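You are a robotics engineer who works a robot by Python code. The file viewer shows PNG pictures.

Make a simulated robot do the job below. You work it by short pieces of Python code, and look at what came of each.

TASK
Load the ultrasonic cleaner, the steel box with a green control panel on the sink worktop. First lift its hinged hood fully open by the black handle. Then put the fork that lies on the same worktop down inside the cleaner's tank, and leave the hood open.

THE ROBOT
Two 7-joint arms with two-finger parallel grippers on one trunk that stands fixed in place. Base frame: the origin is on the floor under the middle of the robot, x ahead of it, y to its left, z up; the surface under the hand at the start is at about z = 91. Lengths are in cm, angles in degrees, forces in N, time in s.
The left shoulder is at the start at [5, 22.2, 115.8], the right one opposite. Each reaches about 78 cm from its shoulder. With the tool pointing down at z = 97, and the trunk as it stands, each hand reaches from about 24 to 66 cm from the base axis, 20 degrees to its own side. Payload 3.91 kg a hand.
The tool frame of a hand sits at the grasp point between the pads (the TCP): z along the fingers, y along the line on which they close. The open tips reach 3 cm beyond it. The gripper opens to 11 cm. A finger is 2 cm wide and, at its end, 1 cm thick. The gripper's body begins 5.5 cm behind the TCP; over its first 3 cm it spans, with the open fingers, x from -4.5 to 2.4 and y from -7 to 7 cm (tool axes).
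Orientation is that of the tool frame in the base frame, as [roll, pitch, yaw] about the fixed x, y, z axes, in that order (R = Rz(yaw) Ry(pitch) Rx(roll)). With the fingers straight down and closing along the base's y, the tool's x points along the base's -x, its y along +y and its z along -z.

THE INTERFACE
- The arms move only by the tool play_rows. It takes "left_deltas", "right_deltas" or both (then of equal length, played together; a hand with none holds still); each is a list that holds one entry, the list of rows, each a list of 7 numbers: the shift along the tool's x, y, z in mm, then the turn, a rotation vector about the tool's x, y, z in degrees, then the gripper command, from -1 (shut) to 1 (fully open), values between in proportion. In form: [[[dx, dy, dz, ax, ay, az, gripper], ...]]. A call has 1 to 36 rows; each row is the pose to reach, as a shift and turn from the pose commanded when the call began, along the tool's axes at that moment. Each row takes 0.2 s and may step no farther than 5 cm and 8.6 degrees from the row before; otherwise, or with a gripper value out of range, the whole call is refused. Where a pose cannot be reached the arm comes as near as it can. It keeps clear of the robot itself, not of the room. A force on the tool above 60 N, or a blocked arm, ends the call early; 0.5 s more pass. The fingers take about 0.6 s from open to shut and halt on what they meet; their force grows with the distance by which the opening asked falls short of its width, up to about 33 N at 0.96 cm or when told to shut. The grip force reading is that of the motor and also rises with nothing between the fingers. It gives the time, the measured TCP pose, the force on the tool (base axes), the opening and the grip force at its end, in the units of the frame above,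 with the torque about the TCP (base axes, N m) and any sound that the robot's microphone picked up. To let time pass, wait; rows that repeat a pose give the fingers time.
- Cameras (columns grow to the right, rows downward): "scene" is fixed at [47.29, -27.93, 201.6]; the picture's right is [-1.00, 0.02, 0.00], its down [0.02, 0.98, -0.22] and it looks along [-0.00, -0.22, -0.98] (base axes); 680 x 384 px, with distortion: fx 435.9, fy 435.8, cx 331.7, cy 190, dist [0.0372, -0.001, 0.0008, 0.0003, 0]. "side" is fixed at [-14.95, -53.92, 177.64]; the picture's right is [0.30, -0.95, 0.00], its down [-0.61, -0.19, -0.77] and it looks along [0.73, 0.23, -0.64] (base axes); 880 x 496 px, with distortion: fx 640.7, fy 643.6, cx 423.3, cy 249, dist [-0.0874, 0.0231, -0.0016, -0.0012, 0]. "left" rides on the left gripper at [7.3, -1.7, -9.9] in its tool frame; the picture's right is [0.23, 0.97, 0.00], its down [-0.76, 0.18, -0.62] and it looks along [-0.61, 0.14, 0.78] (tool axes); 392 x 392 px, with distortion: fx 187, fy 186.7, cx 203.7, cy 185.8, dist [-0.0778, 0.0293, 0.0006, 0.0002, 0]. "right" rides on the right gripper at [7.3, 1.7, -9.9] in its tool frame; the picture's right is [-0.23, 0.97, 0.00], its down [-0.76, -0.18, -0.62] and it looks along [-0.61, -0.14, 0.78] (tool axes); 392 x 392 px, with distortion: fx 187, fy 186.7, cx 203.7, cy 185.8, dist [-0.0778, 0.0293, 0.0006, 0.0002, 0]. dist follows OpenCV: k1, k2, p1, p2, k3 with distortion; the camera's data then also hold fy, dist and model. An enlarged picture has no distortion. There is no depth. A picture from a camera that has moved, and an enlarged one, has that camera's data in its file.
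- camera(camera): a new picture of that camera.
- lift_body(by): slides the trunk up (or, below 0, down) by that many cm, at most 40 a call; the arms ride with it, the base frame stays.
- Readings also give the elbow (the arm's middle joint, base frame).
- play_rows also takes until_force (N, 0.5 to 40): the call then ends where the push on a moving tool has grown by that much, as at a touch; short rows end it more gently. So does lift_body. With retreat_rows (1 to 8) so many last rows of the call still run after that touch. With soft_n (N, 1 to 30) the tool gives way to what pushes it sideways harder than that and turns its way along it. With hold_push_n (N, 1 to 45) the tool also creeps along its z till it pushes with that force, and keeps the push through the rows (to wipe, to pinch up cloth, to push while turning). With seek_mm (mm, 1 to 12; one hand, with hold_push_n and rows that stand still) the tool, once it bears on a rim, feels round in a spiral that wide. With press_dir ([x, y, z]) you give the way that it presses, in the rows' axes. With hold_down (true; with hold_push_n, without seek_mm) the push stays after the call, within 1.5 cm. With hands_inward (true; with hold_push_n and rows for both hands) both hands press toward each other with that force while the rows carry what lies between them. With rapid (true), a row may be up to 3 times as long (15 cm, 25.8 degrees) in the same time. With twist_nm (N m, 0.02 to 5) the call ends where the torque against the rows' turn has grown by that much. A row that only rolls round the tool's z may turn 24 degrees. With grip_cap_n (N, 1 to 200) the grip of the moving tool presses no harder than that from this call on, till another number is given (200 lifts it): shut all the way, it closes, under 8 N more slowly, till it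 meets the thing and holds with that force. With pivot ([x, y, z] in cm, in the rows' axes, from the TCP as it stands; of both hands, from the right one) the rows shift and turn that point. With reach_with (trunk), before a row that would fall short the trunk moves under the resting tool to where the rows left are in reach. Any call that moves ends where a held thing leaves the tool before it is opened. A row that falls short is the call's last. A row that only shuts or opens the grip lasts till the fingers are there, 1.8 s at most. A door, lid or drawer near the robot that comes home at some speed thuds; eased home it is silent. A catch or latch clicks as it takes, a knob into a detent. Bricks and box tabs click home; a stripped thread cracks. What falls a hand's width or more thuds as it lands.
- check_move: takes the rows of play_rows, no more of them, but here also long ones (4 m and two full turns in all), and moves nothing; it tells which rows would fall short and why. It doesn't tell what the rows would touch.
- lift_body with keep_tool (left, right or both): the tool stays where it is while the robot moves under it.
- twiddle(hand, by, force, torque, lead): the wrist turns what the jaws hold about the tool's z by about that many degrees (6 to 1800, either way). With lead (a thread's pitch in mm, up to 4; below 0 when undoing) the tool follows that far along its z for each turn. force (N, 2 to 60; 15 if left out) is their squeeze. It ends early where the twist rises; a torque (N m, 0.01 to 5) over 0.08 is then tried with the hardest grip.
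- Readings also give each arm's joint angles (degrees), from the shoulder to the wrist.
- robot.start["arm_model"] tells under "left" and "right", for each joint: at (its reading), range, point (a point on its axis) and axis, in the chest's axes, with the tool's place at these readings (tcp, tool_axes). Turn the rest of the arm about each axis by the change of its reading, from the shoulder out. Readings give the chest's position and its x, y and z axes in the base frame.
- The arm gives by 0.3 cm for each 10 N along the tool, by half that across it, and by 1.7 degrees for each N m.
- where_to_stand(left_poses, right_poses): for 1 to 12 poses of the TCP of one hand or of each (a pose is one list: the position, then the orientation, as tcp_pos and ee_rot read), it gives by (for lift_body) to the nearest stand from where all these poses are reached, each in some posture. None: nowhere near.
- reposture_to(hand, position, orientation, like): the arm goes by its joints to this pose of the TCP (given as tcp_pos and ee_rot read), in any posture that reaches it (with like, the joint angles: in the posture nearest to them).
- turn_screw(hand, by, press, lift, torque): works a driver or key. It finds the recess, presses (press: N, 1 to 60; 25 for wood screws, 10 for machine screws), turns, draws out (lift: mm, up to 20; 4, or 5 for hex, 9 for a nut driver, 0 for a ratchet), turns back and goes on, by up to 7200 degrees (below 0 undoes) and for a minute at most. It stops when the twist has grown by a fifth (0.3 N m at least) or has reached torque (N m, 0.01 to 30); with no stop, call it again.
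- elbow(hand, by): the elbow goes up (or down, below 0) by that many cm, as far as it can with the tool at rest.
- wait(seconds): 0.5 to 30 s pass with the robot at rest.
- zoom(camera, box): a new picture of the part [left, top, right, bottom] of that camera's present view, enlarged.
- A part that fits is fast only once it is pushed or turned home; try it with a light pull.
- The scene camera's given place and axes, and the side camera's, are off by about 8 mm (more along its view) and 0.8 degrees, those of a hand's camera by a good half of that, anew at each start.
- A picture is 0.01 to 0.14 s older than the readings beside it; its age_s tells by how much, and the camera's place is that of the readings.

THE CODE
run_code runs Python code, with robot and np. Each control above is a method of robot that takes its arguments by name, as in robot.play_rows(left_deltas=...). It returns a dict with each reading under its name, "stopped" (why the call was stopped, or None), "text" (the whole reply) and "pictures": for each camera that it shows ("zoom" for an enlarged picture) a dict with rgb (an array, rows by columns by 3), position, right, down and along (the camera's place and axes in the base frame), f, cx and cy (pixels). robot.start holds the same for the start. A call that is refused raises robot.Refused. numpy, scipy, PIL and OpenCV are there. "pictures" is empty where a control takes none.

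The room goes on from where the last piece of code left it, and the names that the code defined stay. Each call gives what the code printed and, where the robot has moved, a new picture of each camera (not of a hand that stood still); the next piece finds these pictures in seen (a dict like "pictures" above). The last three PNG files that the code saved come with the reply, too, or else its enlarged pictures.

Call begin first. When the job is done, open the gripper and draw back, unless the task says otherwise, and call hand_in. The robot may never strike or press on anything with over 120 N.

Request:
begin()

```text
The code runs in /workdir/runs/start0.
t: 0.0
left_tcp_pos: [33.59, -6.44, 133.02]
left_ee_rot: [179.9, -0.1, 180.0]
left_ft_force: [0.0, 0.1, -0.1]
left_ft_torque: [0.01, 0.04, 0.03]
left_grip_width: 11.01
left_grip_force: 0.0
left_joint angles: [140.2, -6.0, -87.0, 52.7, -45.3, 115.2, -109.3]
left_elbow: [23.86, 17.27, 138.47]
right_tcp_pos: [31.38, -46.2, 135.72]
right_ee_rot: [-179.9, 0.0, -180.0]
right_ft_force: [-0.5, 0.1, 0.2]
right_ft_torque: [-0.01, -0.03, 0.02]
right_grip_width: 10.98
right_grip_force: 0.0
right_joint angles: [147.4, -2.4, 92.9, 60.1, 36.7, 115.2, 111.0]
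right_elbow: [21.1, -22.85, 140.79]
trunk travel left (down, up): [-40.0, 8.2]
chest position: [0.05, 0.16, 115.88]
chest axes: [[1.0, 0.0, 0.0], [0.0, 1.0, 0.0], [0.0, 0.0, 1.0]]
at 0 s; pictures: scene, right, left, side
```

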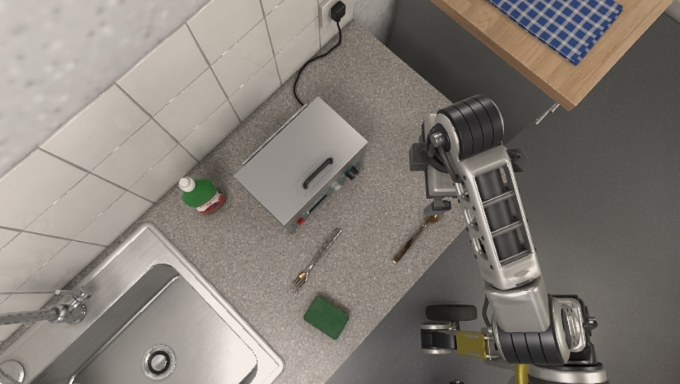

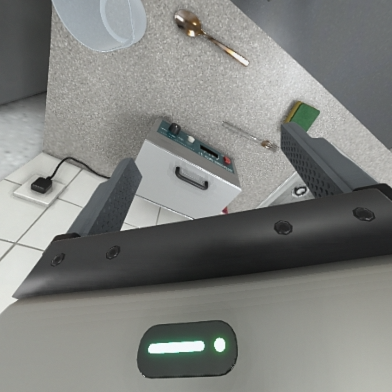

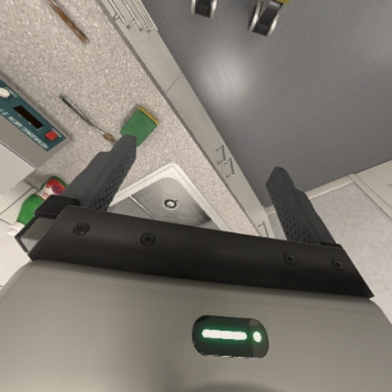

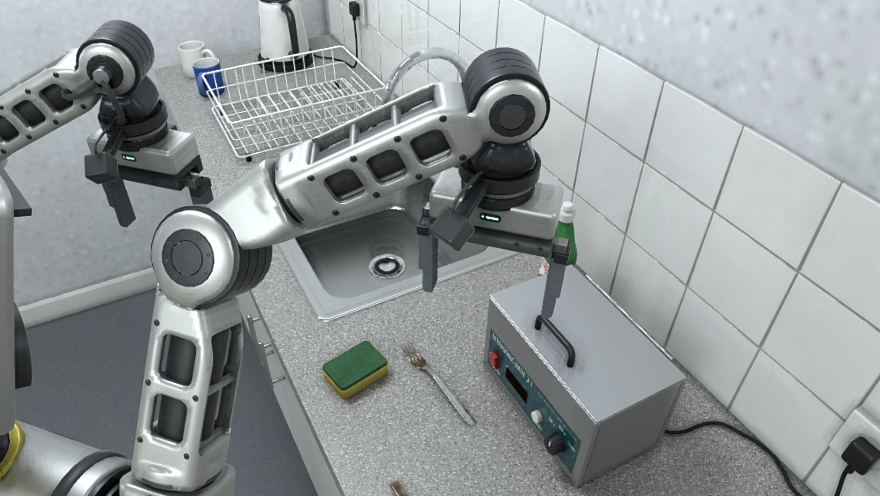

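```python
import numpy as np, cv2
from PIL import Image
print(robot.start.keys())
print(robot.start['arm_model'])
for k,v in robot.start['pictures'].items():
    print(k,{a:b for a,b in v.items() if a!='rgb'})
z1=robot.zoom(camera='scene',box=[215,80,395,245])
z2=robot.zoom(camera='side',box=[460,250,710,496])
z3=robot.zoom(camera='scene',box=[270,200,390,320])
print(z1['text'])
for z in (z1,z2,z3):
    print({a:b for a,b in z['pictures']['zoom'].items() if a!='rgb'}, z['pictures']['zoom']['rgb'].shape)
```

```text
dict_keys(['stopped', 'text', 't', 'left_tcp_pos', 'left_ee_rot', 'left_ft_force', 'left_ft_torque', 'left_grip_width', 'left_grip_force', 'left_joint angles', 'left_elbow', 'right_tcp_pos', 'right_ee_rot', 'right_ft_force', 'right_ft_torque', 'right_grip_width', 'right_grip_force', 'right_joint angles', 'right_elbow', 'trunk travel left (down, up)', 'chest position', 'chest axes', 'pictures', 'arm_model'])
{'left': {'at': [140.19, -6.0, -87.02, 52.73, -45.26, 115.16, -109.32], 'range': [[-66.0, 170.0], [-23.0, 147.0], [-147.0, 147.0], [2.0, 144.0], [-164.0, 164.0], [-115.0, 115.0], [-172.0, 172.0]], 'point': [[5.0, 15.78, 0.0], [5.0, 22.22, 0.0], [10.69, 21.29, 6.82], [23.74, 17.13, 22.64], [27.65, 10.3, 27.83], [33.54, -6.42, 36.16], [33.53, -6.43, 30.66]], 'axis': [[0.0, -1.0, 0.0], [-0.7681, 0.0, 0.6403], [-0.6368, 0.1045, -0.7639], [0.7636, -0.0518, -0.6436], [-0.3006, 0.8537, -0.4253], [0.9434, 0.3317, -0.001], [0.0009, 0.0005, 1.0]], 'slides': [False, False, False, False, False, False, False], 'tcp': [33.52, -6.43, 17.16], 'tool_axes': [[-1.0, -0.0009, 0.0009], [-0.0009, 1.0, -0.0005], [-0.0009, -0.0005, -1.0]]}, 'right': {'at': [147.42, -2.43, 92.88, 60.11, 36.65, 115.16, 110.95], 'range': [[-66.0, 170.0], [-23.0, 147.0], [-147.0, 147.0], [2.0, 144.0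], [-164.0, 164.0], [-115.0, 115.0], [-172.0, 172.0]], 'point': [[5.0, -15.78, 0.0], [5.0, -22.22, 0.0], [9.8, -21.85, 7.52], [21.14, -22.96, 25.07], [25.0, -29.67, 30.46], [31.36, -46.2, 38.82], [31.36, -46.21, 33.32]], 'axis': [[0.0, -1.0, 0.0], [0.8426, 0.0, -0.5385], [0.538, 0.0424, 0.8419], [0.8404, 0.0502, -0.5396], [0.3246, -0.844, 0.427], [0.9333, 0.359, 0.0003], [0.001, -0.0018, -1.0]], 'slides': [False, False, False, False, False, False, False], 'tcp': [31.37, -46.23, 19.82], 'tool_axes': [[-1.0, -0.0015, -0.001], [-0.0015, 1.0, -0.0018], [0.001, -0.0018, -1.0]]}}
scene {'position': array([ 47.29, -27.93, 201.6 ]), 'right': array([-0.9999,  0.0169,  0.    ]), 'down': array([ 0.0165,  0.9764, -0.2152]), 'along': array([-0.0036, -0.2151, -0.9766]), 'f': 435.9, 'cx': 331.7, 'cy': 190.0, 'fy': 435.8, 'dist': array([ 0.0372, -0.001 ,  0.0008,  0.0003,  0.    ]), 'model': 'radial', 'age_s': 0.019}
right {'position': array([ 23.99, -44.55, 145.56]), 'right': array([ 0.2243,  0.9745, -0.0017]), 'down': array([ 0.7616, -0.1742,  0.6242]), 'along': array([ 0.608 , -0.1414, -0.7812]), 'f': 187.0, 'cx': 203.7, 'cy': 185.8, 'fy': 186.7, 'dist': array([-0.0778,  0.0293,  0.0006,  0.0002,  0.    ]), 'model': 'radial', 'age_s': 0.045}
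left {'position': array([ 26.13,  -8.11, 142.94]), 'right': array([-0.2276,  0.9737, -0.0014]), 'down': array([0.7609, 0.1788, 0.6237]), 'along': array([ 0.6076,  0.1409, -0.7817]), 'f': 187.0, 'cx': 203.7, 'cy': 185.8, 'fy': 186.7, 'dist': array([-0.0778,  0.0293,  0.0006,  0.0002,  0.    ]), 'model': 'radial', 'age_s': 0.042}
side {'position': array([-14.95, -53.92, 177.64]), 'right': array([ 0.2993, -0.9542,  0.    ]), 'down': array([-0.6133, -0.1924, -0.7661]), 'along': array([ 0.731 ,  0.2293, -0.6427]), 'f': 640.7, 'cx': 423.3, 'cy': 249.0, 'fy': 643.6, 'dist': array([-0.0874,  0.0231, -0.0016, -0.0012,  0.    ]), 'model': 'radial', 'age_s': 0.033}
2.34 times; it has an f, cx and cy of its own
{'position': array([ 47.29, -27.93, 201.6 ]), 'right': array([-0.9999,  0.0169,  0.    ]), 'down': array([ 0.0165,  0.9764, -0.2152]), 'along': array([-0.0036, -0.2151, -0.9766]), 'f': 1017.9, 'cx': 402.0, 'cy': 256.3, 'age_s': 0.019} (385, 680, 3)
{'position': array([-14.95, -53.92, 177.64]), 'right': array([ 0.2993, -0.9542,  0.    ]), 'down': array([-0.6133, -0.1924, -0.7661]), 'along': array([ 0.731 ,  0.2293, -0.6427]), 'f': 1257.7, 'cx': 112.9, 'cy': -2.0, 'age_s': 0.033} (497, 880, 3)
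{'position': array([ 47.29, -27.93, 201.6 ]), 'right': array([-0.9999,  0.0169,  0.    ]), 'down': array([ 0.0165,  0.9764, -0.2152]), 'along': array([-0.0036, -0.2151, -0.9766]), 'f': 1403.3, 'cx': 345.4, 'cy': -32.3, 'age_s': 0.019} (385, 680, 3)
at 0 s; pictures: 002_zoom.png, 003_zoom.png, 004_zoom.png
```

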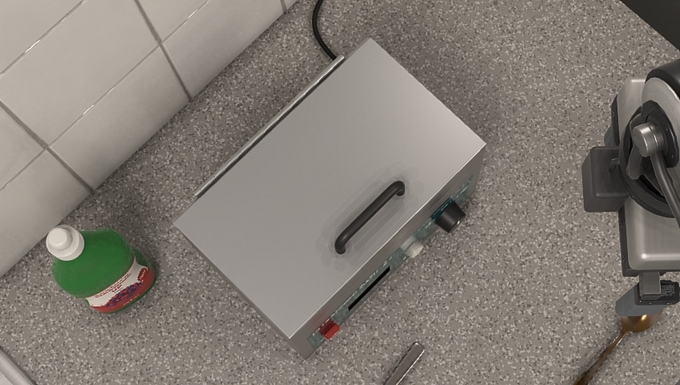

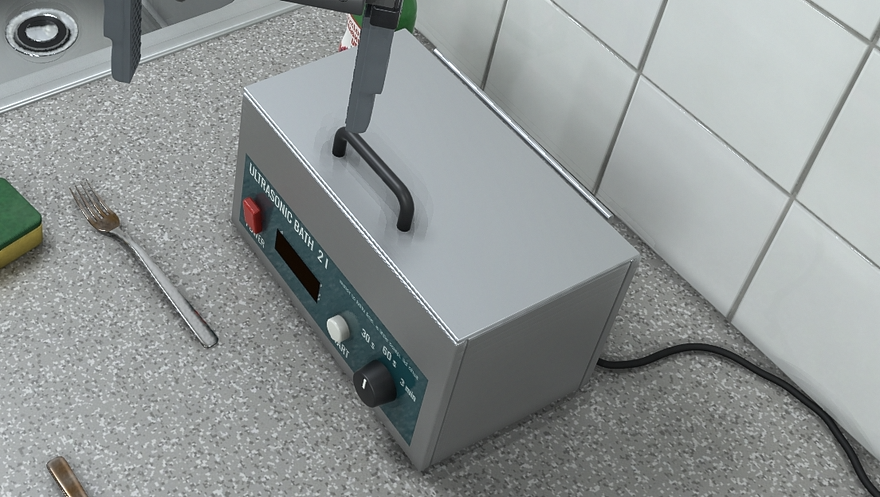

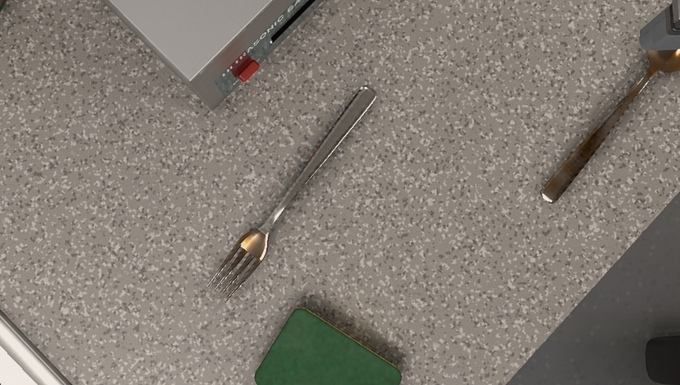

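```python
from scipy.spatial.transform import Rotation as Rot
def ray(c,u,v):
    fy=c.get('fy',c['f'])
    if 'dist' in c and c['dist'] is not None:
        K=np.array([[c['f'],0,c['cx']],[0,fy,c['cy']],[0,0,1]])
        x,y=cv2.undistortPoints(np.array([[[u,v]]],float),K,np.array(c['dist'],float))[0,0]
    else:
        x,y=(u-c['cx'])/c['f'],(v-c['cy'])/fy
    d=x*np.array(c['right'])+y*np.array(c['down'])+np.array(c['along'])
    return np.array(c['position'],float),d/np.linalg.norm(d)
def tri(*obs):
    A=np.zeros((3,3));b=np.zeros(3);R=[]
    for c,u,v in obs:
        p,d=ray(c,u,v);M=np.eye(3)-np.outer(d,d);A+=M;b+=M@p;R.append((p,M))
    X=np.linalg.solve(A,b)
    return X,[round(float(np.linalg.norm(M@(X-p))),2) for p,M in R]
def onz(c,u,v,z):
    p,d=ray(c,u,v);return p+d*(z-p[2])/d[2]
def proj(c,X):
    X=np.array(X,float)-np.array(c['position'])
    q=np.array([X@c['right'],X@c['down'],X@c['along']])
    fy=c.get('fy',c['f'])
    K=np.array([[c['f'],0,c['cx']],[0,fy,c['cy']],[0,0,1]])
    return cv2.projectPoints(q.reshape(1,3),np.zeros(3),np.zeros(3),K,np.array(c.get('dist',np.zeros(5)),float))[0].ravel()
np.set_printoptions(precision=2,suppress=True)
c1,c2,c3=[z['pictures']['zoom'] for z in (z1,z2,z3)]
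pts={'FL':((290,339),(244,89)),'FR':((486,145),(459,342)),'BR':((370,37),(640,257)),'BL':((174,222),(405,29)),
'hfootL':((340,250),(339,154)),'hfootR':((400,193),(404,228)),'hingeL':((196,193),(435,51)),'hingeR':((342,58),(611,217)),'baseFL':((305,359),(232,221))}
P={}
for k,(a,b) in pts.items():
    P[k],e=tri((c1,*a),(c2,*b));print(k,P[k],e)
print('fork end',tri((c3,369,88),(c2,212,346)))
print('fork neck',tri((c3,265,230),(c2,117,231)))
print('fork tip',tri((c3,217,292),(c2,78,184)))
for k in ('right','left'):
    im=Image.fromarray(robot.start['pictures'][k]['rgb']).resize((1176,1176),Image.LANCZOS);im.save(k+'0.png')
```

```text
FL [ 57.77 -41.62 106.65] [0.57, 0.57]
FR [ 38.66 -60.52 106.5 ] [0.6, 0.6]
BR [ 49.89 -72.16 106.24] [0.52, 0.52]
BL [ 68.99 -53.12 106.66] [0.53, 0.53]
hfootL [ 53.03 -50.13 106.58] [0.57, 0.57]
hfootR [ 47.19 -55.76 106.59] [0.62, 0.62]
hingeL [ 66.92 -55.92 106.71] [0.47, 0.47]
hingeR [ 52.74 -69.96 106.52] [0.65, 0.65]
baseFL [ 57.89 -41.64  90.19] [0.55, 0.55]
fork end (array([ 45.28, -43.12,  89.37]), [0.42, 0.42])
fork neck (array([ 53.72, -32.15,  90.22]), [0.58, 0.58])
fork tip (array([ 57.35, -27.4 ,  90.93]), [0.48, 0.48])
at 0 s; pictures: right0.png, left0.png
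```

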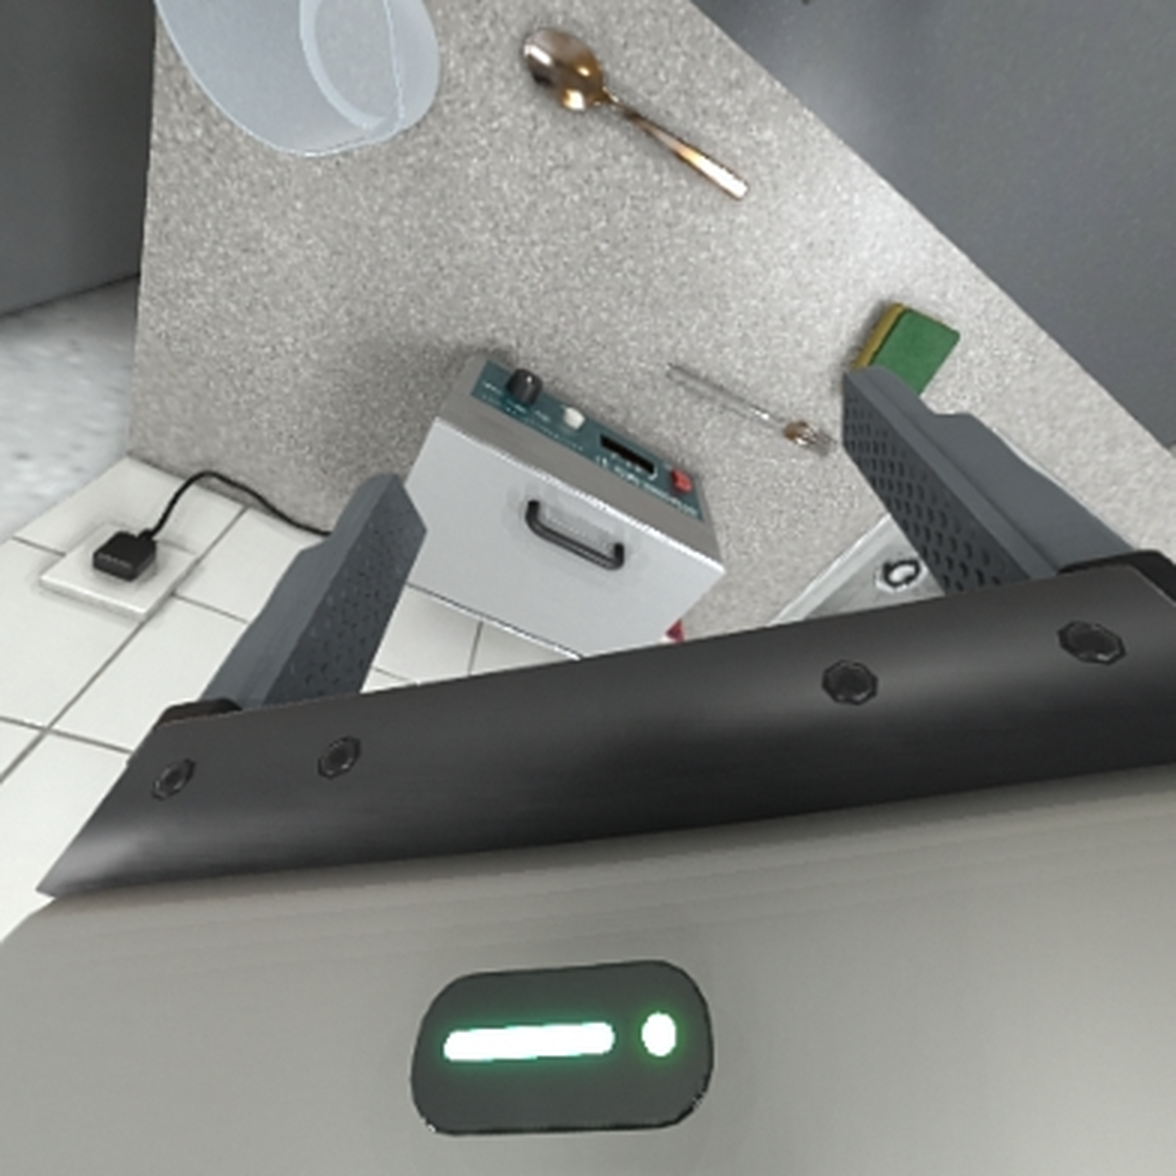

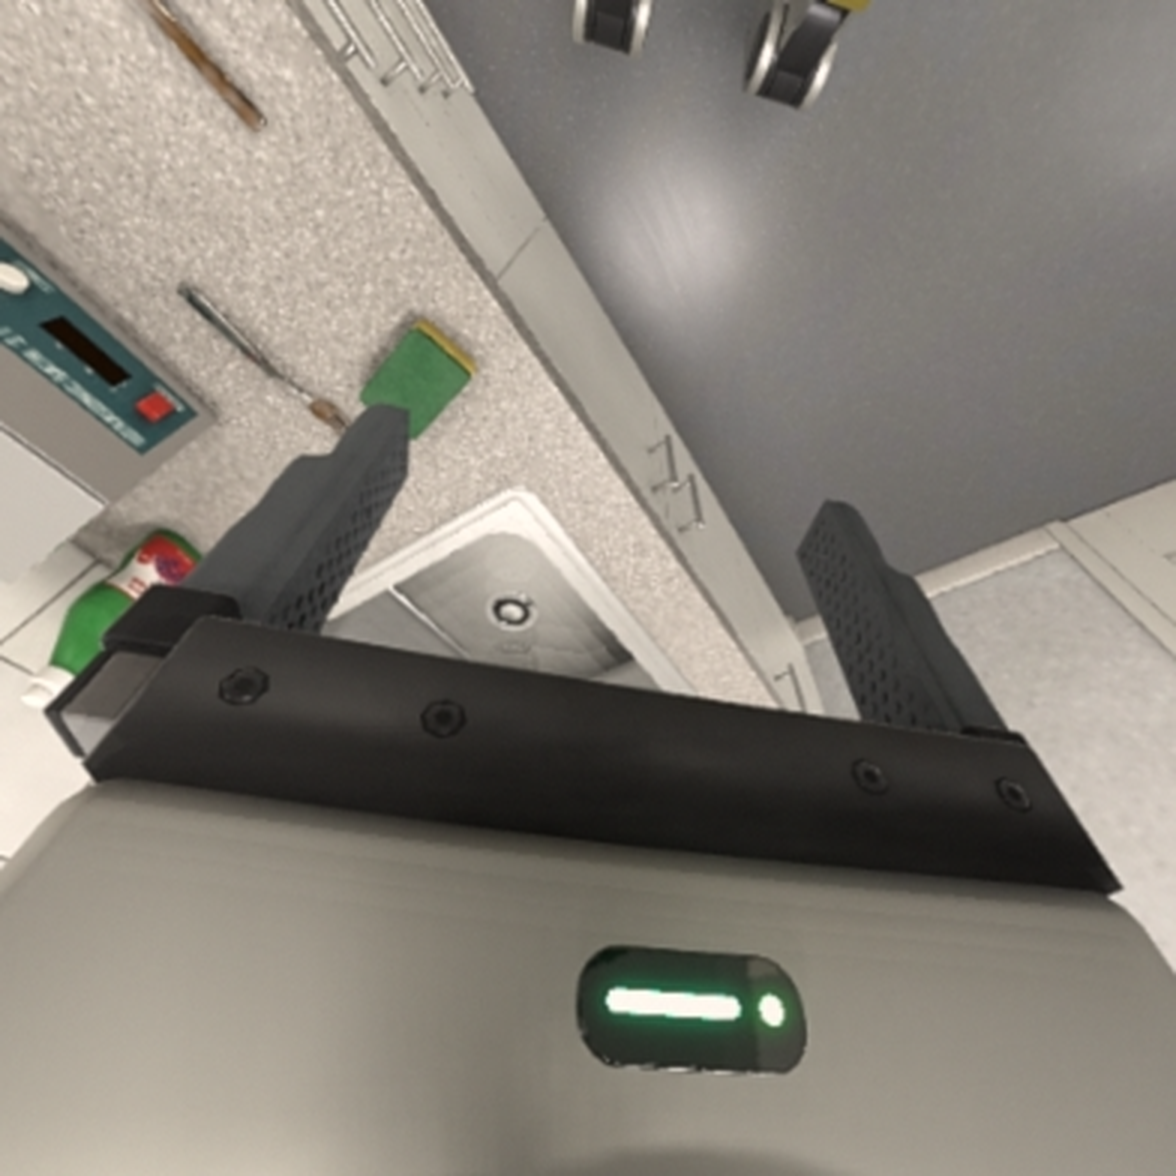

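```python
S0=robot.start['pictures']
H=(P['hingeL']+P['hingeR'])/2
W=P['FL']-P['FR']+P['BL']-P['BR'];W[2]=0;W/=np.linalg.norm(W)
U=np.array([W[1],-W[0],0]);Z=np.array([0,0,1.])
def box(X): X=np.array(X)-H;return np.array([X@U,X@W,X[2]])
print(H,U,W)
for k in P: print(k,box(P[k]))
print('bar',[box(tri((c1,*a),(c2,*b))[0]) for a,b in (((340,241),(343,134)),((397,186),(405,200)))])
for uv in ((190,98),(93,192),(290,8)): print('wall',box(onz(c1,*uv,90.2)))
for uv in ((730,320),(860,460)): print('wall',box(onz(c2,*uv,90.2)))
print('jug',onz(S0['right'],370/3,50/3,90.2),onz(S0['right'],300/3,155/3,104))
print('shoulder',box([5,-22.2,115.8]))
for k,uv in {'FL':(724,570),'FR':(438,416),'hfootL':(620,545),'hfootR':(535,503)}.items():
    print(k,proj(S0['right'],P[k])*3+1,uv)
print(robot.start['arm_model']['right'])
def Rtool(zdir,ydir):
    z=np.array(zdir,float);z/=np.linalg.norm(z);y=np.array(ydir,float);y=y-z*(y@z);y/=np.linalg.norm(y);return np.c_[np.cross(y,z),y,z]
def eul(R): return Rot.from_matrix(R).as_euler('xyz',degrees=True)
def zdir(al): a=np.radians(al);return U*np.sin(a)-Z*np.cos(a)
def barpos(th,r0=(-13.9,3.0),w=0):
    t=np.radians(th);u=r0[0]*np.cos(t)+r0[1]*np.sin(t);z=-r0[0]*np.sin(t)+r0[1]*np.cos(t);return H+U*u+Z*z+W*w
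for th in (70,80,90,100,110):
    for al in range(10,80,5):
        R=Rtool(zdir(al),W);p=barpos(th)-2.0*R[:,2]
        r=robot.where_to_stand(right_poses=[list(p)+list(eul(R))])
        if r.get('by') is not None: print(th,al,r['text']);break
    else: print(th,'none',r)
```

```text
[ 59.83 -62.94 106.61] [ 0.7  -0.71  0.  ] [0.71 0.7  0.  ]
FL [-16.58  13.56   0.04]
FR [-16.63 -13.32  -0.11]
BR [ -0.46 -13.55  -0.38]
BL [-0.52 13.42  0.05]
hfootL [-13.88   4.2   -0.03]
hfootR [-13.99  -3.91  -0.02]
hingeL [0.01 9.98 0.1 ]
hingeR [-0.01 -9.98 -0.1 ]
baseFL [-16.48  13.63 -16.42]
bar [array([-13.88,   3.94,   2.43]), array([-13.98,  -3.58,   2.7 ])]
wall [ 14.19   1.88 -16.41]
wall [ 13.83  17.33 -16.41]
wall [ 13.96 -14.13 -16.41]
wall [ 15.17 -14.55 -16.41]
wall [ 13.89 -28.03 -16.41]
jug [ 15.07 -61.3   90.2 ] [ 20.75 -63.73 104.  ]
shoulder [-67.54 -10.2    9.19]
FL [728.33 568.69] (724, 570)
FR [449.71 419.92] (438, 416)
hfootL [625.17 544.2 ] (620, 545)
hfootR [543.46 501.49] (535, 503)
{'at': [147.42, -2.43, 92.88, 60.11, 36.65, 115.16, 110.95], 'range': [[-66.0, 170.0], [-23.0, 147.0], [-147.0, 147.0], [2.0, 144.0], [-164.0, 164.0], [-115.0, 115.0], [-172.0, 172.0]], 'point': [[5.0, -15.78, 0.0], [5.0, -22.22, 0.0], [9.8, -21.85, 7.52], [21.14, -22.96, 25.07], [25.0, -29.67, 30.46], [31.36, -46.2, 38.82], [31.36, -46.21, 33.32]], 'axis': [[0.0, -1.0, 0.0], [0.8426, 0.0, -0.5385], [0.538, 0.0424, 0.8419], [0.8404, 0.0502, -0.5396], [0.3246, -0.844, 0.427], [0.9333, 0.359, 0.0003], [0.001, -0.0018, -1.0]], 'slides': [False, False, False, False, False, False, False], 'tcp': [31.37, -46.23, 19.82], 'tool_axes': [[-1.0, -0.0015, -0.001], [-0.0015, 1.0, -0.0018], [0.001, -0.0018, -1.0]]}
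70 45 by: 0.0
80 55 by: 0.0
90 60 by: 0.0
100 70 by: 0.0
110 none {'stopped': None, 'text': 'by: None', 'by': None, 'pictures': {}}
at 0 s; pictures: scene, side
```

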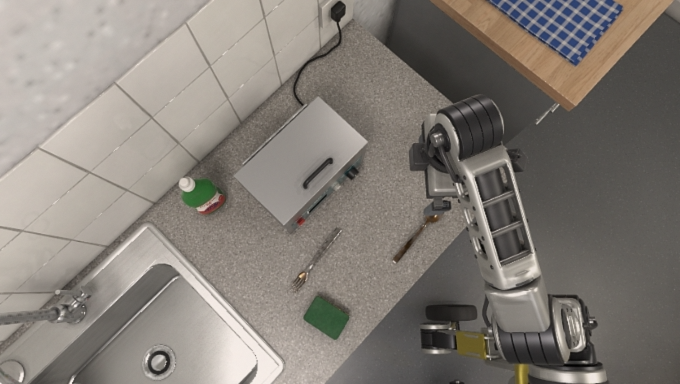

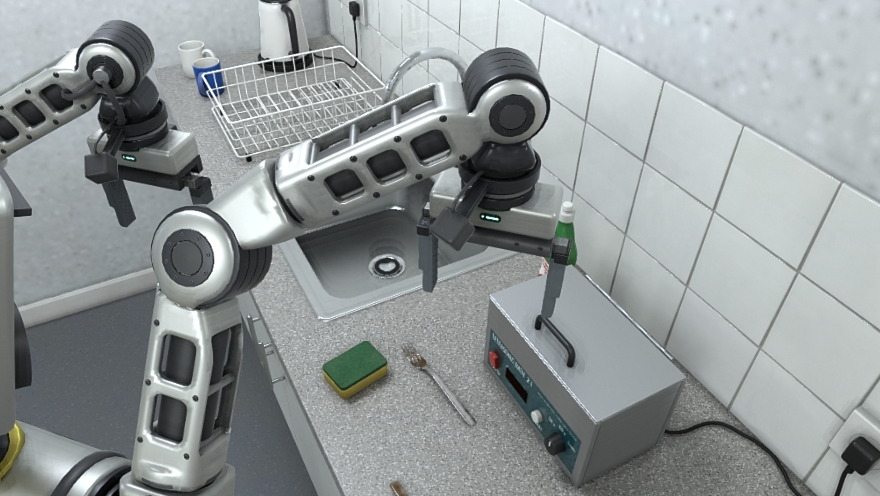

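```python
from scipy.optimize import least_squares
AM=robot.start['arm_model']['right']
def fk(q,chest=(0.05,0.16,115.88),full=False):
    R=np.eye(3);t=np.zeros(3);pts=[]
    for i in range(7):
        a=np.array(AM['axis'][i]);a/=np.linalg.norm(a);p=np.array(AM['point'][i])
        pts.append(R@p+t+chest)
        Ri=Rot.from_rotvec(a*np.radians(q[i]-AM['at'][i])).as_matrix()
        t=t+R@(p-Ri@p);R=R@Ri
    T=np.array(AM['tool_axes']).T
    out=(R@np.array(AM['tcp'])+t+chest,R@T)
    return out+(pts,) if full else out
q0=np.array(AM['at']);print(fk(q0)[0],eul(fk(q0)[1]))
for e in (2,5,10,15,20,30,40,60):
    q=q0.copy();q[3]=e;pts=fk(q,full=True)[2];print(e,np.linalg.norm(pts[5]-pts[1]))
rng=np.array(AM['range'])
def ik(p,R,qi,cz=115.88):
    ch=(0.05,0.16,cz)
    def f(q):
        pp,RR=fk(q,ch);return np.r_[pp-p,Rot.from_matrix(RR@R.T).as_rotvec()*30,(q-qi)*0.001]
    s=least_squares(f,np.clip(qi,rng[:,0]+.1,rng[:,1]-.1),bounds=(rng[:,0],rng[:,1]))
    return s.x,np.linalg.norm(s.fun[:6])
for cz in (115.88,124):
  for th in (60,70,80,90,100,110):
    for al in range(10,90,2):
        z=zdir(al);wr=barpos(th,(-13.9,2.6))-(19+2.0)*z
        if np.linalg.norm(wr-np.array([5.05,-22.06,cz]))<58.2: print(cz,th,al,th+al);break
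```

```text
[ 31.42 -46.07 135.7 ] [-179.9     0.06 -179.91]
2 58.621662409855375
5 58.67972185449127
10 58.687134784846414
15 58.58286290668063
20 58.36710486538015
30 57.602986063114926
40 56.400598649598145
60 52.72092428802415
115.88 60 30 90
115.88 70 36 106
115.88 80 44 124
115.88 90 50 140
115.88 100 58 158
115.88 110 64 174
124 60 22 82
124 70 30 100
124 80 36 116
124 90 44 134
124 100 50 150
124 110 58 168
at 0 s; pictures: none, as the robot has not moved
```

```python
from scipy.spatial.transform import Slerp
last={}
def upd(r):
    last.update({k:v for k,v in r.items() if k not in('pictures',)})
    return r
upd(robot.start)
def meas():
    return np.array(last['right_tcp_pos'],float),Rot.from_euler('xyz',last['right_ee_rot'],degrees=True).as_matrix()
cmd={'p':meas()[0],'R':meas()[1],'g':1.0}
def sync(): cmd['p'],cmd['R']=meas()
def gw(w): return float(np.clip(w/11*2-1,-1,1))
def mkrows(poses):
    p0,R0=cmd['p'],cmd['R'];rows=[]
    for p,R,g in poses:
        rows.append([float(x) for x in np.r_[R0.T@(np.array(p)-p0)*10,Rot.from_matrix(R0.T@R).as_rotvec(degrees=True),g]])
    return rows
def interp(p0,R0,p1,R1,g,step=2.5,astep=5,nmin=1):
    ang=np.degrees(Rot.from_matrix(R0.T@R1).magnitude())
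    n=int(max(nmin,np.ceil(np.linalg.norm(p1-p0)/step),np.ceil(ang/astep)))
    rv=Rot.from_matrix(R0.T@R1).as_rotvec()
    return [(p0+(p1-p0)*i/n,R0@Rot.from_rotvec(rv*i/n).as_matrix(),g) for i in range(1,n+1)]
def show(r):
    p,R=meas()
    print('t',r.get('t'),'stop',r['stopped'],'tcp',p,'box',box(p),'rot',last['right_ee_rot'],'err',p-cmd['p'],round(np.degrees(Rot.from_matrix(R.T@cmd['R']).magnitude()),2),'F',last['right_ft_force'],'T',last['right_ft_torque'],'w',last['right_grip_width'],last['right_grip_force'],'q',last['right_joint angles'],'elbow',last['right_elbow'],'chest',last['chest position'])
    for k in r:
        if 'sound' in k or 'heard' in k: print(k,r[k])
def play(poses,quiet=False,**kw):
    for i in range(0,len(poses),36):
        ch=poses[i:i+36]
        r=upd(robot.play_rows(right_deltas=[mkrows(ch)],**kw))
        if r['stopped']:
            sync();cmd['g']=ch[-1][2];print(r['text']);break
        cmd['p'],cmd['R'],cmd['g']=np.array(ch[-1][0],float),ch[-1][1],ch[-1][2]
    if not quiet: show(r)
    return r
def go(p=None,R=None,g=None,step=2.5,astep=5,hold=1,**kw):
    p=cmd['p'] if p is None else np.array(p,float);R=cmd['R'] if R is None else R;g=cmd['g'] if g is None else g
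    ps=interp(cmd['p'],cmd['R'],p,R,g,step,astep)
    return play(ps+[ps[-1]]*hold,**kw)
def chk(p,R):
    return robot.check_move(right_deltas=[mkrows([(np.array(p,float),R,cmd['g'])])])['text']
def B(u,w,z): return H+U*u+W*w+Z*z
def RA(al): return Rtool(zdir(al),-U*np.cos(np.radians(al))-Z*np.sin(np.radians(al)))
r=upd(robot.lift_body(by=8.0));sync();print(r['text'])
print(RA(20),eul(RA(20)))
print(chk(B(-19,0,14),RA(20)))
```

```text
t: 1.5
left_tcp_pos: [33.58, -6.41, 140.9]
left_ee_rot: [-180.0, -0.1, -179.9]
left_ft_force: [-0.6, -0.6, -1.2]
left_ft_torque: [0.01, 0.0, 0.0]
left_grip_width: 11.01
left_grip_force: 0.1
left_joint angles: [140.0, -5.9, -86.7, 52.8, -45.5, 115.2, -109.2]
left_elbow: [23.38, 17.33, 146.14]
right_tcp_pos: [31.42, -46.18, 143.46]
right_ee_rot: [-179.9, -0.1, -180.0]
right_ft_force: [0.5, -0.3, -0.7]
right_ft_torque: [0.01, 0.03, 0.02]
right_grip_width: 10.98
right_grip_force: 0.0
right_joint angles: [147.5, -2.5, 92.9, 60.1, 36.6, 115.1, 111.0]
right_elbow: [21.2, -23.04, 148.94]
trunk travel left (down, up): [-48.0, 0.2]
chest position: [-0.03, 0.07, 123.76]
chest axes: [[1.0, 0.0, -0.0003], [0.0, 1.0, 0.0001], [0.0003, -0.0001, 1.0]]
[[-0.71 -0.66  0.24]
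 [-0.7   0.67 -0.24]
 [ 0.   -0.34 -0.94]] [-160.      0.   -135.21]
every row is in reach
at 2 s; pictures: scene, right, left, side
```

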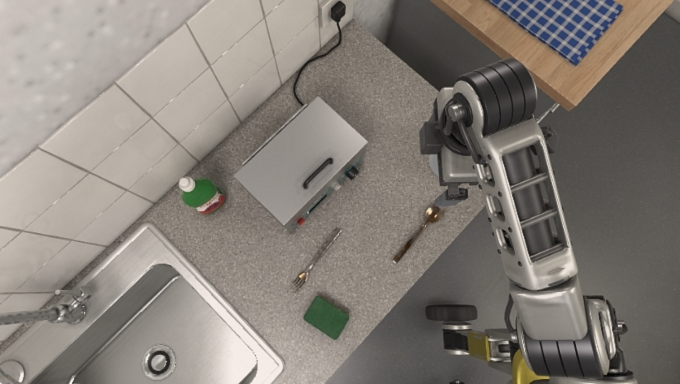

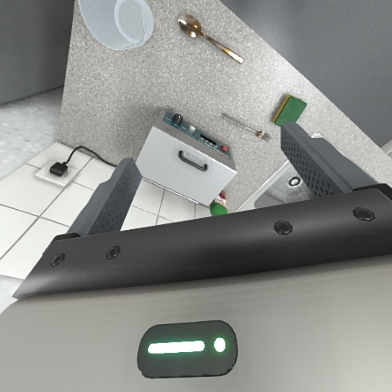

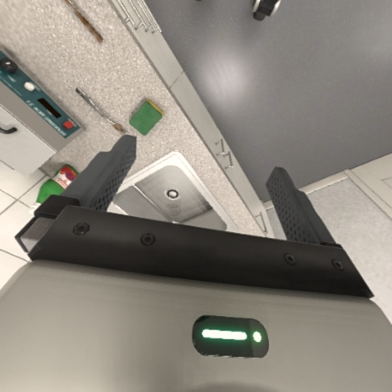

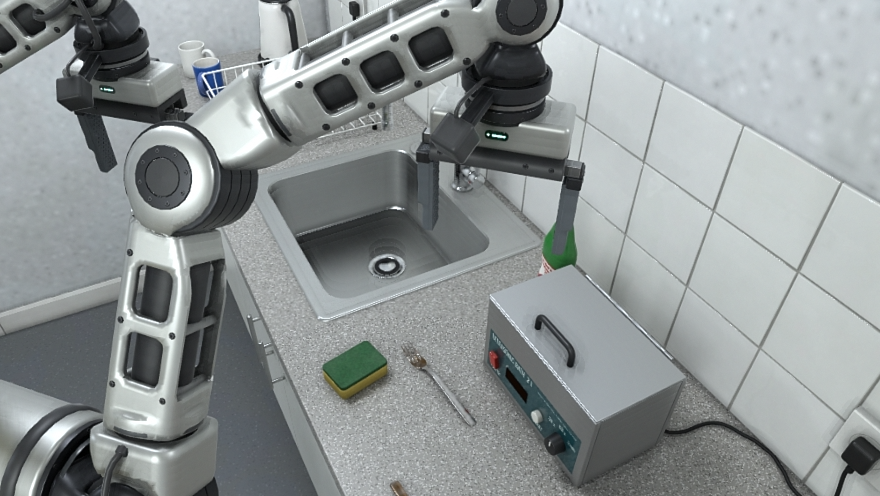

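```python
views=[]
def snap(cam='right'):
    r=robot.camera(camera=cam);c=r['pictures'][cam];c['pose']=meas();views.append(c);return c
go(B(-22,0,24),RA(15))
va=snap()
go(B(-18,0,13),RA(20))
vb=snap()
for th in (60,70,80,90,100):
    for al in range(20,80,2):
        R=RA(al);p=barpos(th,(-13.9,2.6),-1.5)-2.0*R[:,2]
        t=chk(p,R)
        if t.startswith('every'): print(th,al,np.linalg.norm(p-19*R[:,2]-np.array([4.97,-22.15,123.76])));break
        tl=t
print(tl)
for n,v in (('va',va),('vb',vb)): Image.fromarray(v['rgb']).resize((1176,1176),Image.BICUBIC).save(n+'.png')
```

```text
t 4.2 stop None tcp [ 44.31 -47.32 130.93] box [-22.02  -0.01  24.32] rot [-165.1, 0.0, -135.1] err [-0.02  0.01  0.32] 0.15 F [0.0, 0.2, -0.1] T [-0.03, -0.03, 0.01] w 10.98 0.2 q [137.5, -8.5, 108.6, 74.8, 46.6, 80.4, 74.6] elbow [25.64, -19.86, 145.51] chest [-0.03, 0.06, 123.79]
t 5.8 stop None tcp [ 47.09 -50.13 120.02] box [-18.06  -0.01  13.41] rot [-159.8, 0.1, -135.1] err [-0.05  0.04  0.41] 0.25 F [-0.2, -0.4, -0.2] T [-0.01, 0.0, 0.0] w 10.98 0.0 q [130.1, -6.6, 116.1, 84.0, 54.5, 59.4, 69.1] elbow [28.32, -20.89, 142.27] chest [-0.03, 0.04, 123.86]
60 20 58.594105071877735
70 26 58.874517656303794
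80 34 58.471523149768075
90 40 58.778958569236835
100 48 58.508809362058045
right hand would fall short: row 1 (row 1: the arm is stretched; short by 0.8 cm and 1.0 degrees; no clear posture reaches the last pose from here; it does with the tool turned by [-21.0, -21.0, 0.0] degrees about the base axes; with reach_with the robot looks for a place from which the rows are in reach)
at 6 s; pictures: scene, right, side, va.png, vb.png
```

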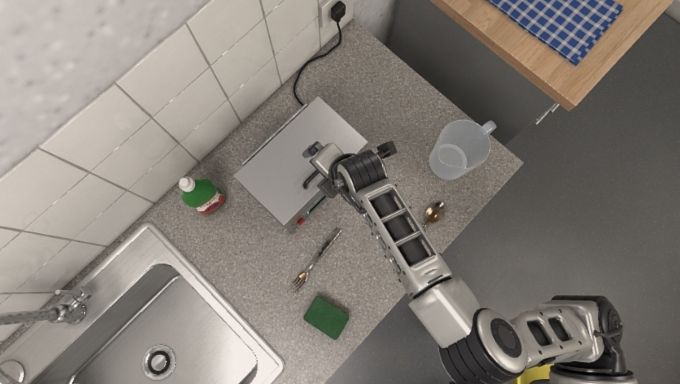

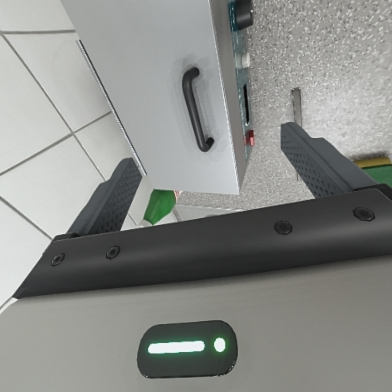

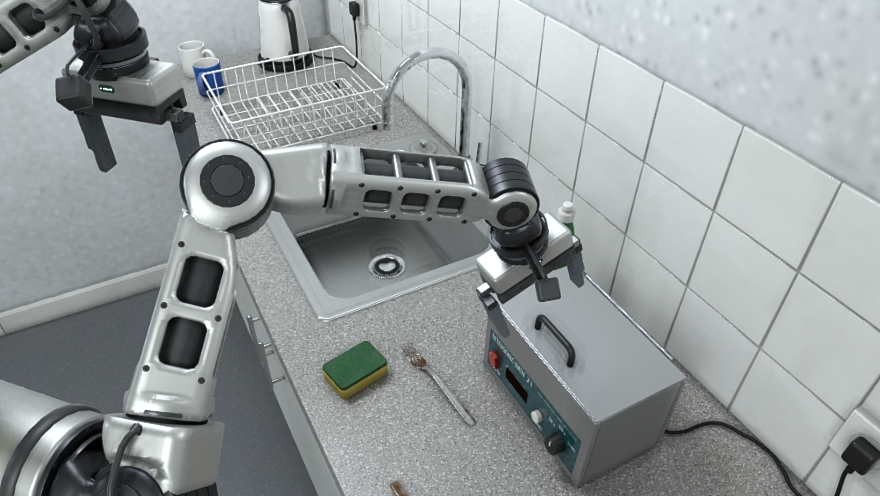

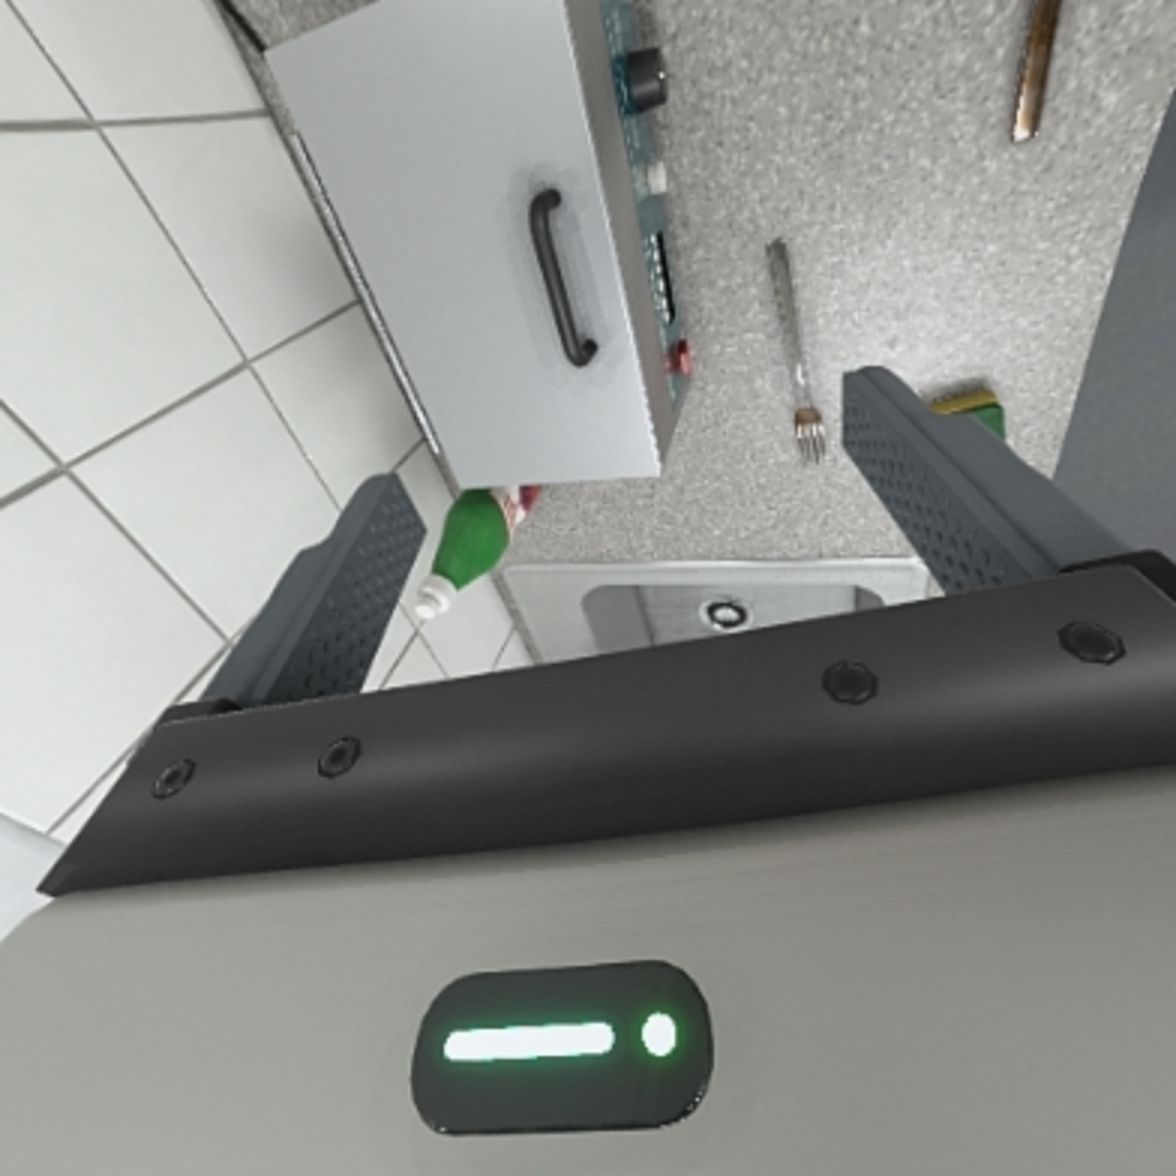

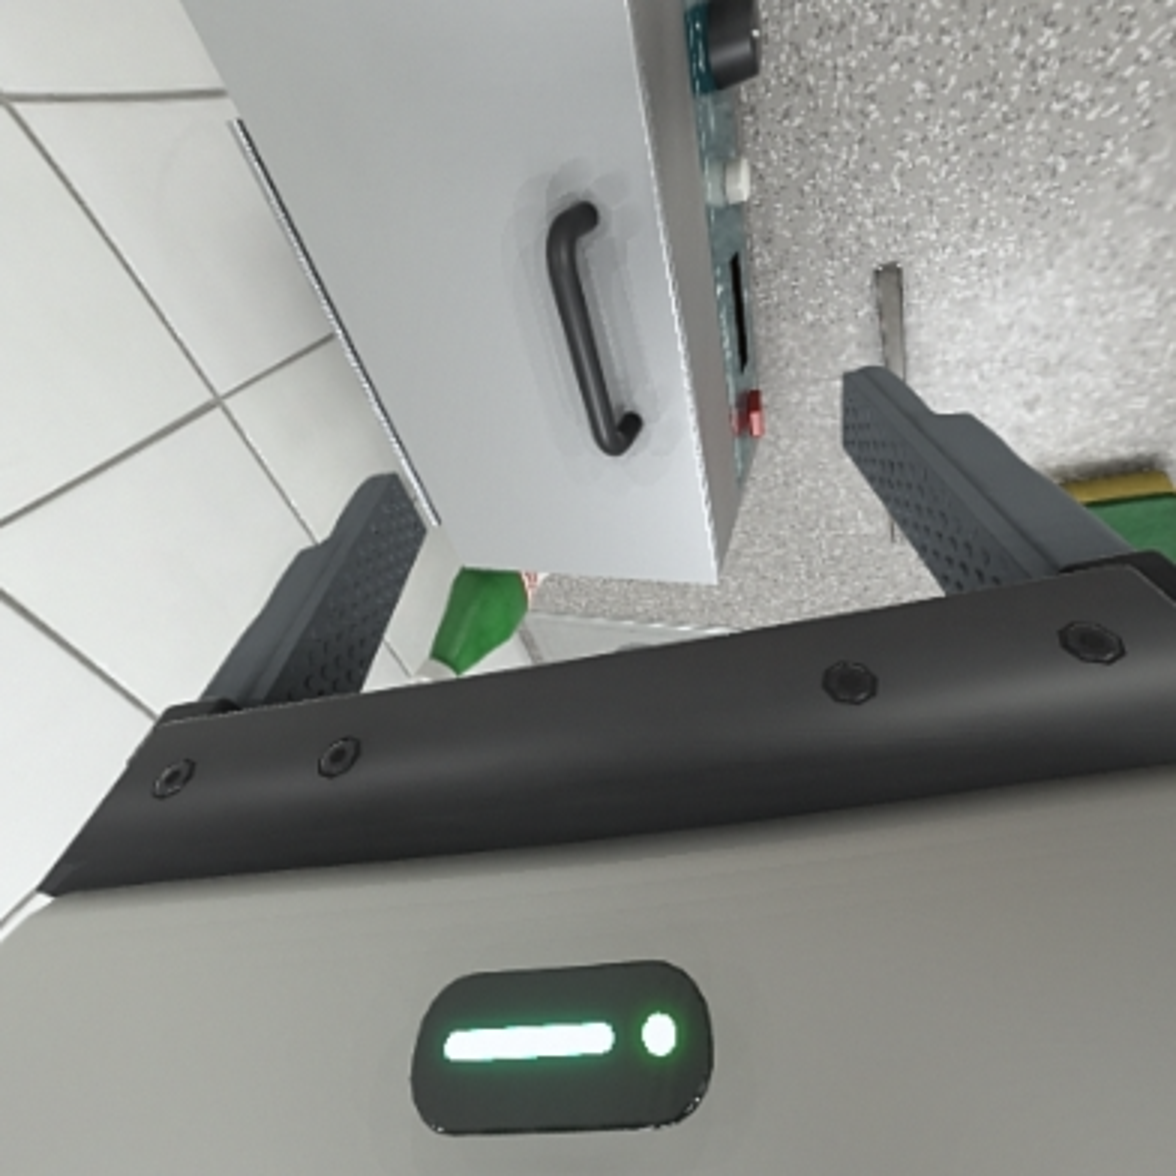

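```python
sync()
go(B(-20,0,16),Rtool(zdir(5),W))
vc=snap()
go(B(-18,0,16),RA(10))
go(B(-18,0,14),Rtool(zdir(25),-W))
vd=snap()
for n,v in (('vc',vc),('vd',vd)): Image.fromarray(v['rgb']).resize((1176,1176),Image.BICUBIC).save(n+'.png')
```

```text
t 10.2 stop None tcp [ 45.75 -48.88 122.45] box [-19.9   -0.08  15.84] rot [-179.8, 4.8, 134.8] err [ 0.01 -0.13 -0.16] 0.28 F [0.1, -0.2, 0.5] T [-0.01, 0.0, 0.0] w 10.98 0.0 q [121.2, -3.3, 101.3, 70.0, 59.1, 88.0, 160.9] elbow [30.77, -22.54, 138.78] chest [-0.03, 0.03, 123.87]
t 14.4 stop None tcp [ 47.27 -50.19 122.47] box [-17.89   0.07  15.86] rot [-170.0, 0.1, -135.0] err [ 0.13 -0.02 -0.14] 0.23 F [-0.9, -0.4, 0.4] T [0.0, 0.0, 0.02] w 10.98 0.1 q [128.4, -0.2, 113.7, 69.1, 48.6, 76.4, 75.8] elbow [28.73, -23.84, 141.53] chest [0.07, 0.02, 123.86]
t 18.5 stop None tcp [ 47.28 -50.27 120.51] box [-17.83   0.02  13.9 ] rot [-179.9, -24.9, -45.5] err [ 0.14 -0.1  -0.1 ] 0.29 F [0.2, -1.4, 0.5] T [0.02, -0.01, 0.03] w 10.98 0.0 q [141.5, -1.3, 131.0, 87.5, 36.2, 44.4, -11.3] elbow [24.71, -22.81, 146.58] chest [0.05, 0.01, 123.82]
at 19 s; pictures: scene, right, side, vc.png, vd.png
```

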